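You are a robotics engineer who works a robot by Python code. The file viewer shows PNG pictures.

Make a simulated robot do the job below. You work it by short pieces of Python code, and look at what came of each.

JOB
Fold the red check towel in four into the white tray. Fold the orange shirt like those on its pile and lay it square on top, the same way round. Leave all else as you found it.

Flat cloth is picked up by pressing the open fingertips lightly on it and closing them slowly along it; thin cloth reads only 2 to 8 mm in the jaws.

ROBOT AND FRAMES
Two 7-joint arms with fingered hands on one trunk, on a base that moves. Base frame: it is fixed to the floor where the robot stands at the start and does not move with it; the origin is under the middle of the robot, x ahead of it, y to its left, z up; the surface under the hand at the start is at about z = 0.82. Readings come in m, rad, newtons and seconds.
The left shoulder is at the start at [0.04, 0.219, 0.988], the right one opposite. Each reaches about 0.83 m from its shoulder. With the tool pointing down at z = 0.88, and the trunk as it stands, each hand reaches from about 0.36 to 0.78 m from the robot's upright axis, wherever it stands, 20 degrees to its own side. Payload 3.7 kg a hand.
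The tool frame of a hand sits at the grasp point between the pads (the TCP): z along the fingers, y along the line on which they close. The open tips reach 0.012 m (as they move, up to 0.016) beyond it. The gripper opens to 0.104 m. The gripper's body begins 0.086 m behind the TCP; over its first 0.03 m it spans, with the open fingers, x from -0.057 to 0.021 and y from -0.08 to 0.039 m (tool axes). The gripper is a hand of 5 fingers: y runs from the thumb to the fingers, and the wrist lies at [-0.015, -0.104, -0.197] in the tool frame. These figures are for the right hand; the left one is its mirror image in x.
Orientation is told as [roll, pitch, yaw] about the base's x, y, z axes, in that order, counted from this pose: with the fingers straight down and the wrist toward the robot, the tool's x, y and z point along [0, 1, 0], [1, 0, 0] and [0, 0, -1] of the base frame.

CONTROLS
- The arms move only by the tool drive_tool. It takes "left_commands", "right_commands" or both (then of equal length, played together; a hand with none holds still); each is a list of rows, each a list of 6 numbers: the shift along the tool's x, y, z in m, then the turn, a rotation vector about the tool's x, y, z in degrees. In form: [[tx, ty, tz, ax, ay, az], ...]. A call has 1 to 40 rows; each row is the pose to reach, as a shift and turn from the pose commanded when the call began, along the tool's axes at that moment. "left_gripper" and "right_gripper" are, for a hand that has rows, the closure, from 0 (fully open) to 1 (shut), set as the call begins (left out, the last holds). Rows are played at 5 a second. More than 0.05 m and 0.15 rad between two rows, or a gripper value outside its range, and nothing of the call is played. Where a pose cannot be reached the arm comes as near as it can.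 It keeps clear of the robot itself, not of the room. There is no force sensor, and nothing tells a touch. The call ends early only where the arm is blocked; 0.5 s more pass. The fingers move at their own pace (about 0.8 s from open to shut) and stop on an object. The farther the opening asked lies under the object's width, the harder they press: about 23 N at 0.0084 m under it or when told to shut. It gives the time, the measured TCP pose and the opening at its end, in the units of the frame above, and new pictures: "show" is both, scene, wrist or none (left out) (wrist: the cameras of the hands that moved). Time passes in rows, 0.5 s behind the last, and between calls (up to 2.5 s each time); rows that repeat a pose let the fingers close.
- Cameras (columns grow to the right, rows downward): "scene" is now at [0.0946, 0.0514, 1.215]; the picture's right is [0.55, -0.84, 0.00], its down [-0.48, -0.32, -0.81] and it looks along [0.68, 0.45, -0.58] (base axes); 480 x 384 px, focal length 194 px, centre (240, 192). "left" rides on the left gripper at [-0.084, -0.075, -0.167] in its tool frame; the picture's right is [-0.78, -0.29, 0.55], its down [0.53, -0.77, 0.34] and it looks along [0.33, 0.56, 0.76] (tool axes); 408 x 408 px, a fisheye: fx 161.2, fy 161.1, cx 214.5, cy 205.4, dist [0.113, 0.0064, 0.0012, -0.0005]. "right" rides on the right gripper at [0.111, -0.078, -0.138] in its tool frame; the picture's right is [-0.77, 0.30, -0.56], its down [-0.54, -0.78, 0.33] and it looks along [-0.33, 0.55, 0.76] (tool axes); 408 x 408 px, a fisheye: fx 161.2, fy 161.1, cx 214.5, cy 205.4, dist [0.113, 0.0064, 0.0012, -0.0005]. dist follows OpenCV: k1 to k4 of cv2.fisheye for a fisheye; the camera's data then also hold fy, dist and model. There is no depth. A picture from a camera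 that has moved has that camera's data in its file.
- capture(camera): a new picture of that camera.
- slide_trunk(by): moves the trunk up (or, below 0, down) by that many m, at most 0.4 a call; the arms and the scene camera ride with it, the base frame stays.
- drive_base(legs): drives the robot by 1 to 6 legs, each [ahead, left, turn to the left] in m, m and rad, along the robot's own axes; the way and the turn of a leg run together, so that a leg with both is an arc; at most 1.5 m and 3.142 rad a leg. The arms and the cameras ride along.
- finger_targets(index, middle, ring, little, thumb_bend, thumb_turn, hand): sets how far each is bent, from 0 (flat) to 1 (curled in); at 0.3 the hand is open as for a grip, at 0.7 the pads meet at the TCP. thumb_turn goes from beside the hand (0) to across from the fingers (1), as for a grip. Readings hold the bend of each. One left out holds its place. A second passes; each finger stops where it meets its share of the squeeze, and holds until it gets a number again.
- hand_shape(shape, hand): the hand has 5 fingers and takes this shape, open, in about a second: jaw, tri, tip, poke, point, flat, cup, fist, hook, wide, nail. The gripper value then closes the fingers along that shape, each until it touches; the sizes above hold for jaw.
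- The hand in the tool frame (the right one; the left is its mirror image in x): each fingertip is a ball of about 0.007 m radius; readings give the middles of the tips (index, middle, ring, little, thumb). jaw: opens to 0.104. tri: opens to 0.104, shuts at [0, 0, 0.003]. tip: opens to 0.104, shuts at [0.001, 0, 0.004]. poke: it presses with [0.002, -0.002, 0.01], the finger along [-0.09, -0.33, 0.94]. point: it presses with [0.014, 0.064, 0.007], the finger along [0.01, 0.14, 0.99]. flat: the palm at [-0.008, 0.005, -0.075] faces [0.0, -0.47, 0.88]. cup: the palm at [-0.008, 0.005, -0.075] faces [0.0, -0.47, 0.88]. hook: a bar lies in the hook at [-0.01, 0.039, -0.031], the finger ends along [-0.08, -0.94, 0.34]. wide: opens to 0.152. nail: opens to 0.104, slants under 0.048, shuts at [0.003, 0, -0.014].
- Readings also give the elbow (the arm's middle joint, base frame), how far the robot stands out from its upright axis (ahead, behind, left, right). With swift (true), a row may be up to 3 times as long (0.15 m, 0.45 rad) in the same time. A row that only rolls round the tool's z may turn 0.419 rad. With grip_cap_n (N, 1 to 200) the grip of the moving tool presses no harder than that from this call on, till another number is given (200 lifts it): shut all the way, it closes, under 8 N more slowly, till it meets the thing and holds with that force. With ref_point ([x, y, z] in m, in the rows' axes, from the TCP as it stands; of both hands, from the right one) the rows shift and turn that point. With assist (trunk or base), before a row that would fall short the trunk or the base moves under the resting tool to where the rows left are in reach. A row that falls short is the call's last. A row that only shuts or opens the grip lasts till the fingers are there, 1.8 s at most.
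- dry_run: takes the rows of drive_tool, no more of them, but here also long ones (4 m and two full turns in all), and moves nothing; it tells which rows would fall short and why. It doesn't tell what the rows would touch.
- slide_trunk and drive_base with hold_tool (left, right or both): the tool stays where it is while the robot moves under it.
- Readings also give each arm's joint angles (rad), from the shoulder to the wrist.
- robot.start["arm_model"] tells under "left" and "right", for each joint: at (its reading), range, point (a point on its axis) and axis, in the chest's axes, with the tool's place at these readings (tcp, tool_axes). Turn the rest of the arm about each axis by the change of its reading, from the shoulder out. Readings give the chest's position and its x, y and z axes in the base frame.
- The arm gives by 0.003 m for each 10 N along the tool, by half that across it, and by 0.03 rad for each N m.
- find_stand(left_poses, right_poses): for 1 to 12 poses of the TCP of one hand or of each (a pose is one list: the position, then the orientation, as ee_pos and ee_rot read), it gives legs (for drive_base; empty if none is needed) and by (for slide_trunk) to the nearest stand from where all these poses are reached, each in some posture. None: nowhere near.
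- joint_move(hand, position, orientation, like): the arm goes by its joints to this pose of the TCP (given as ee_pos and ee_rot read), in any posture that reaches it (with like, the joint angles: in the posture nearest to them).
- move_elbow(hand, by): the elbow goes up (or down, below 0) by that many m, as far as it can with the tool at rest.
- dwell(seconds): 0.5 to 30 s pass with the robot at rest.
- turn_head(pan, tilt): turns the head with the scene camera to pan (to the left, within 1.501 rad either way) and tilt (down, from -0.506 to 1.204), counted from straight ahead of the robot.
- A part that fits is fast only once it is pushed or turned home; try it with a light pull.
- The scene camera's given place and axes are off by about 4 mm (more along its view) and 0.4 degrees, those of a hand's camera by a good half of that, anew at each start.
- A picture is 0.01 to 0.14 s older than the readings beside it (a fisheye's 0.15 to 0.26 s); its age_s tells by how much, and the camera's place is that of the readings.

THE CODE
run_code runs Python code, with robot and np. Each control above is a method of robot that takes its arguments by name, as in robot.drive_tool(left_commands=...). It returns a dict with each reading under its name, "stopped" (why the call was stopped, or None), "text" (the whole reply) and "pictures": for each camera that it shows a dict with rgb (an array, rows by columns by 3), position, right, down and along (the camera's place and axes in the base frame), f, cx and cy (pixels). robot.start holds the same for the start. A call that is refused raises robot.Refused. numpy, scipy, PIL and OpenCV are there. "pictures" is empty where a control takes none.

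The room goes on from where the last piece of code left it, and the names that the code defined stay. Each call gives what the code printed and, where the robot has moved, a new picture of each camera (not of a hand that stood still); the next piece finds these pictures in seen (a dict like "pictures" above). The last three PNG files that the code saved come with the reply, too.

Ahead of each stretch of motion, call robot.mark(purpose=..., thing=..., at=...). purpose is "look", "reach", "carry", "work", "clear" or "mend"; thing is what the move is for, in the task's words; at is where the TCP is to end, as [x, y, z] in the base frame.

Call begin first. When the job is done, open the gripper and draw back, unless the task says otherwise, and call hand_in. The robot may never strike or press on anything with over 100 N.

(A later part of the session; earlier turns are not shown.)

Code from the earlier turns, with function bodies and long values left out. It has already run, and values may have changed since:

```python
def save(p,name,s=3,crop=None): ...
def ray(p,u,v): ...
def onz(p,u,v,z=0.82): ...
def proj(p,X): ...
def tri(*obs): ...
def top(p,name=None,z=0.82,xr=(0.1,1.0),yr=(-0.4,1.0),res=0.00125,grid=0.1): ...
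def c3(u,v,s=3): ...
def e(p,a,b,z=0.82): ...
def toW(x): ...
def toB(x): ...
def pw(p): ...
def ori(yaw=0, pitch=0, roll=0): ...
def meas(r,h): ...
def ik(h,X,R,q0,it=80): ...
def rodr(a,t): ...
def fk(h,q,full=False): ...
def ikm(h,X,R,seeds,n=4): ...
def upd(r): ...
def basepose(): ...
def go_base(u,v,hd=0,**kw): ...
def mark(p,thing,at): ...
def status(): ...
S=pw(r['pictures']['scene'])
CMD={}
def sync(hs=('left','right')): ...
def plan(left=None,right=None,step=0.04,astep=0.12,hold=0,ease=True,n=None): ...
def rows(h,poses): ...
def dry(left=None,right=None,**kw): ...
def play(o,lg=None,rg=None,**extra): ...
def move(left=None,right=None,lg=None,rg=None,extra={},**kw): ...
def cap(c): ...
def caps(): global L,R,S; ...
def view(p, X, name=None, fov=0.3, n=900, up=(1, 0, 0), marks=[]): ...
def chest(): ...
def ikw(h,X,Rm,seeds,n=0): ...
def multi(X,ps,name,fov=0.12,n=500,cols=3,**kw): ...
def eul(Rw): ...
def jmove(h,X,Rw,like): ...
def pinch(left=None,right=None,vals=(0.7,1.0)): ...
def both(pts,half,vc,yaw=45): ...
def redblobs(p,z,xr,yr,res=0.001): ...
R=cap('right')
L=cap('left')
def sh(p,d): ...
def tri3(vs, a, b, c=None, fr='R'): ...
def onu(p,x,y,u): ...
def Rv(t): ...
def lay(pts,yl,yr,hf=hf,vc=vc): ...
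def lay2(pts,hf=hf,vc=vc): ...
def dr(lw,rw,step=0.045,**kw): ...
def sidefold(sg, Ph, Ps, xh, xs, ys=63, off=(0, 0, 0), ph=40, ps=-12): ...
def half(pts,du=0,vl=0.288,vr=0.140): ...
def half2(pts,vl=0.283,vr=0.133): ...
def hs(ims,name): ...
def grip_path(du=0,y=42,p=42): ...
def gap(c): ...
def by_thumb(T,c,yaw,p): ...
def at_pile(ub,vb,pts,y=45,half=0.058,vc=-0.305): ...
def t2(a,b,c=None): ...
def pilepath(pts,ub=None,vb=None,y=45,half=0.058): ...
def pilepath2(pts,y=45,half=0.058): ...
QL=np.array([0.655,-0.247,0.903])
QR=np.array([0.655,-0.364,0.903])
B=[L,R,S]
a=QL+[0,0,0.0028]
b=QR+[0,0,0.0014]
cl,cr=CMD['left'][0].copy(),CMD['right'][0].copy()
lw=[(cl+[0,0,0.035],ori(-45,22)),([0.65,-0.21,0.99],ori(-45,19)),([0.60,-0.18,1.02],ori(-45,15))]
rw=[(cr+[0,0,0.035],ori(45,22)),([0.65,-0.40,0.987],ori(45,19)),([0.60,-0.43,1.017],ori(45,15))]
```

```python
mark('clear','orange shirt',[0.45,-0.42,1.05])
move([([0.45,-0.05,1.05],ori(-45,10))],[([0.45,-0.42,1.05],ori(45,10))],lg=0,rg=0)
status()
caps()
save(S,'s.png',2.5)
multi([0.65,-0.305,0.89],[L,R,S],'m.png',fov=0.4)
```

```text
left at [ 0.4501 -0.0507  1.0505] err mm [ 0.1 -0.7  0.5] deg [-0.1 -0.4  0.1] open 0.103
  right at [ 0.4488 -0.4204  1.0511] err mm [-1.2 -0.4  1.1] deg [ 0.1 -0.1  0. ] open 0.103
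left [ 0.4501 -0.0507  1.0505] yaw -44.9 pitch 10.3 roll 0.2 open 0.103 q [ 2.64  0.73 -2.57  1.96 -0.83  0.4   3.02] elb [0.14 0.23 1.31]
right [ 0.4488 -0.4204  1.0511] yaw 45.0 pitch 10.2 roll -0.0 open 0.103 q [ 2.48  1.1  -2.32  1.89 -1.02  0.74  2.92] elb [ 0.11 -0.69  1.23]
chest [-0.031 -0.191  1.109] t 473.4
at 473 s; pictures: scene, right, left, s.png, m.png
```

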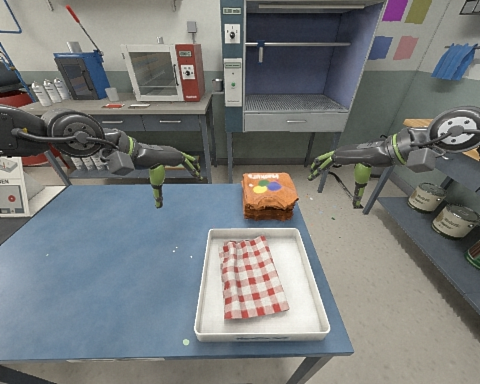

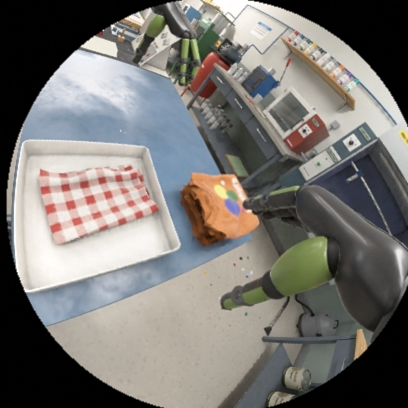

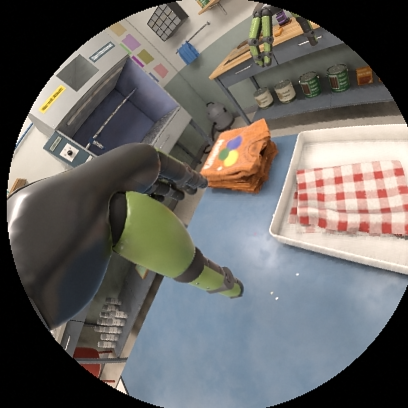

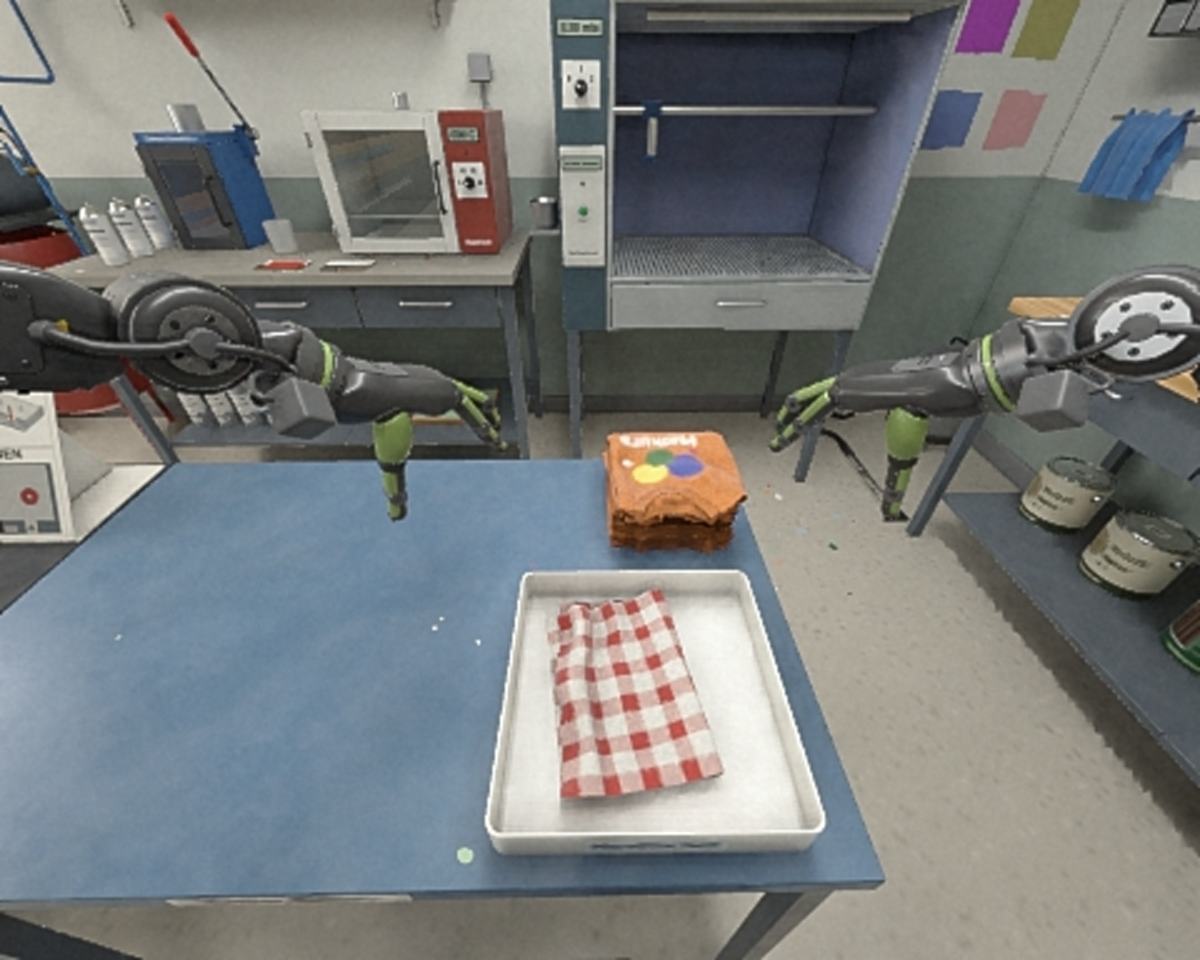

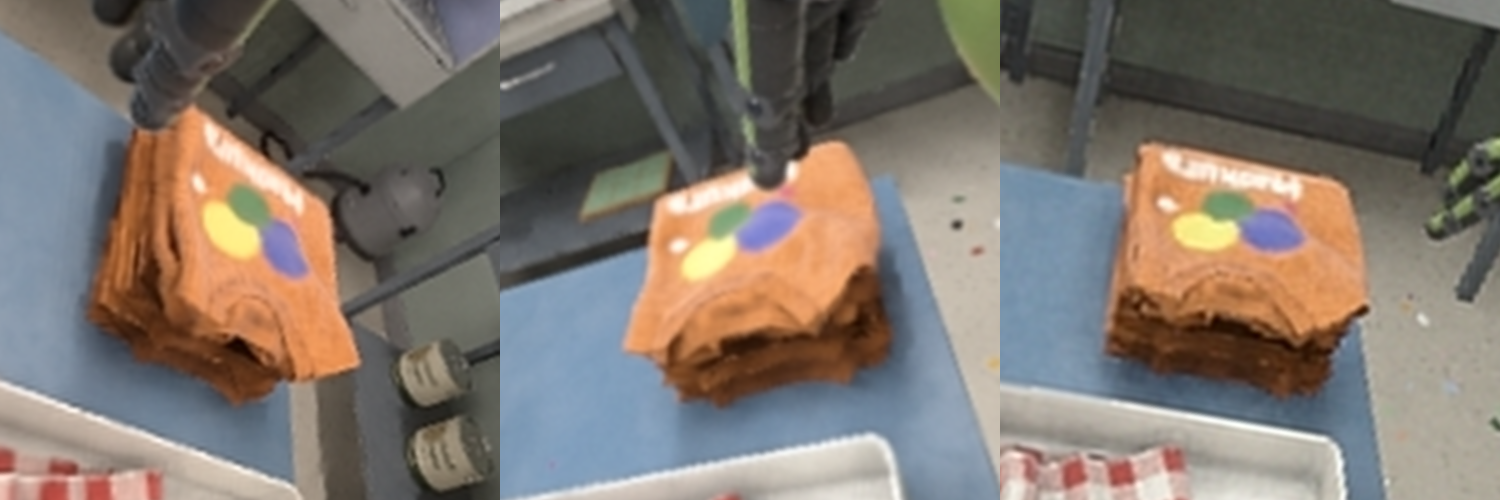

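Request:
hand_in()

```text
Handed in.
```

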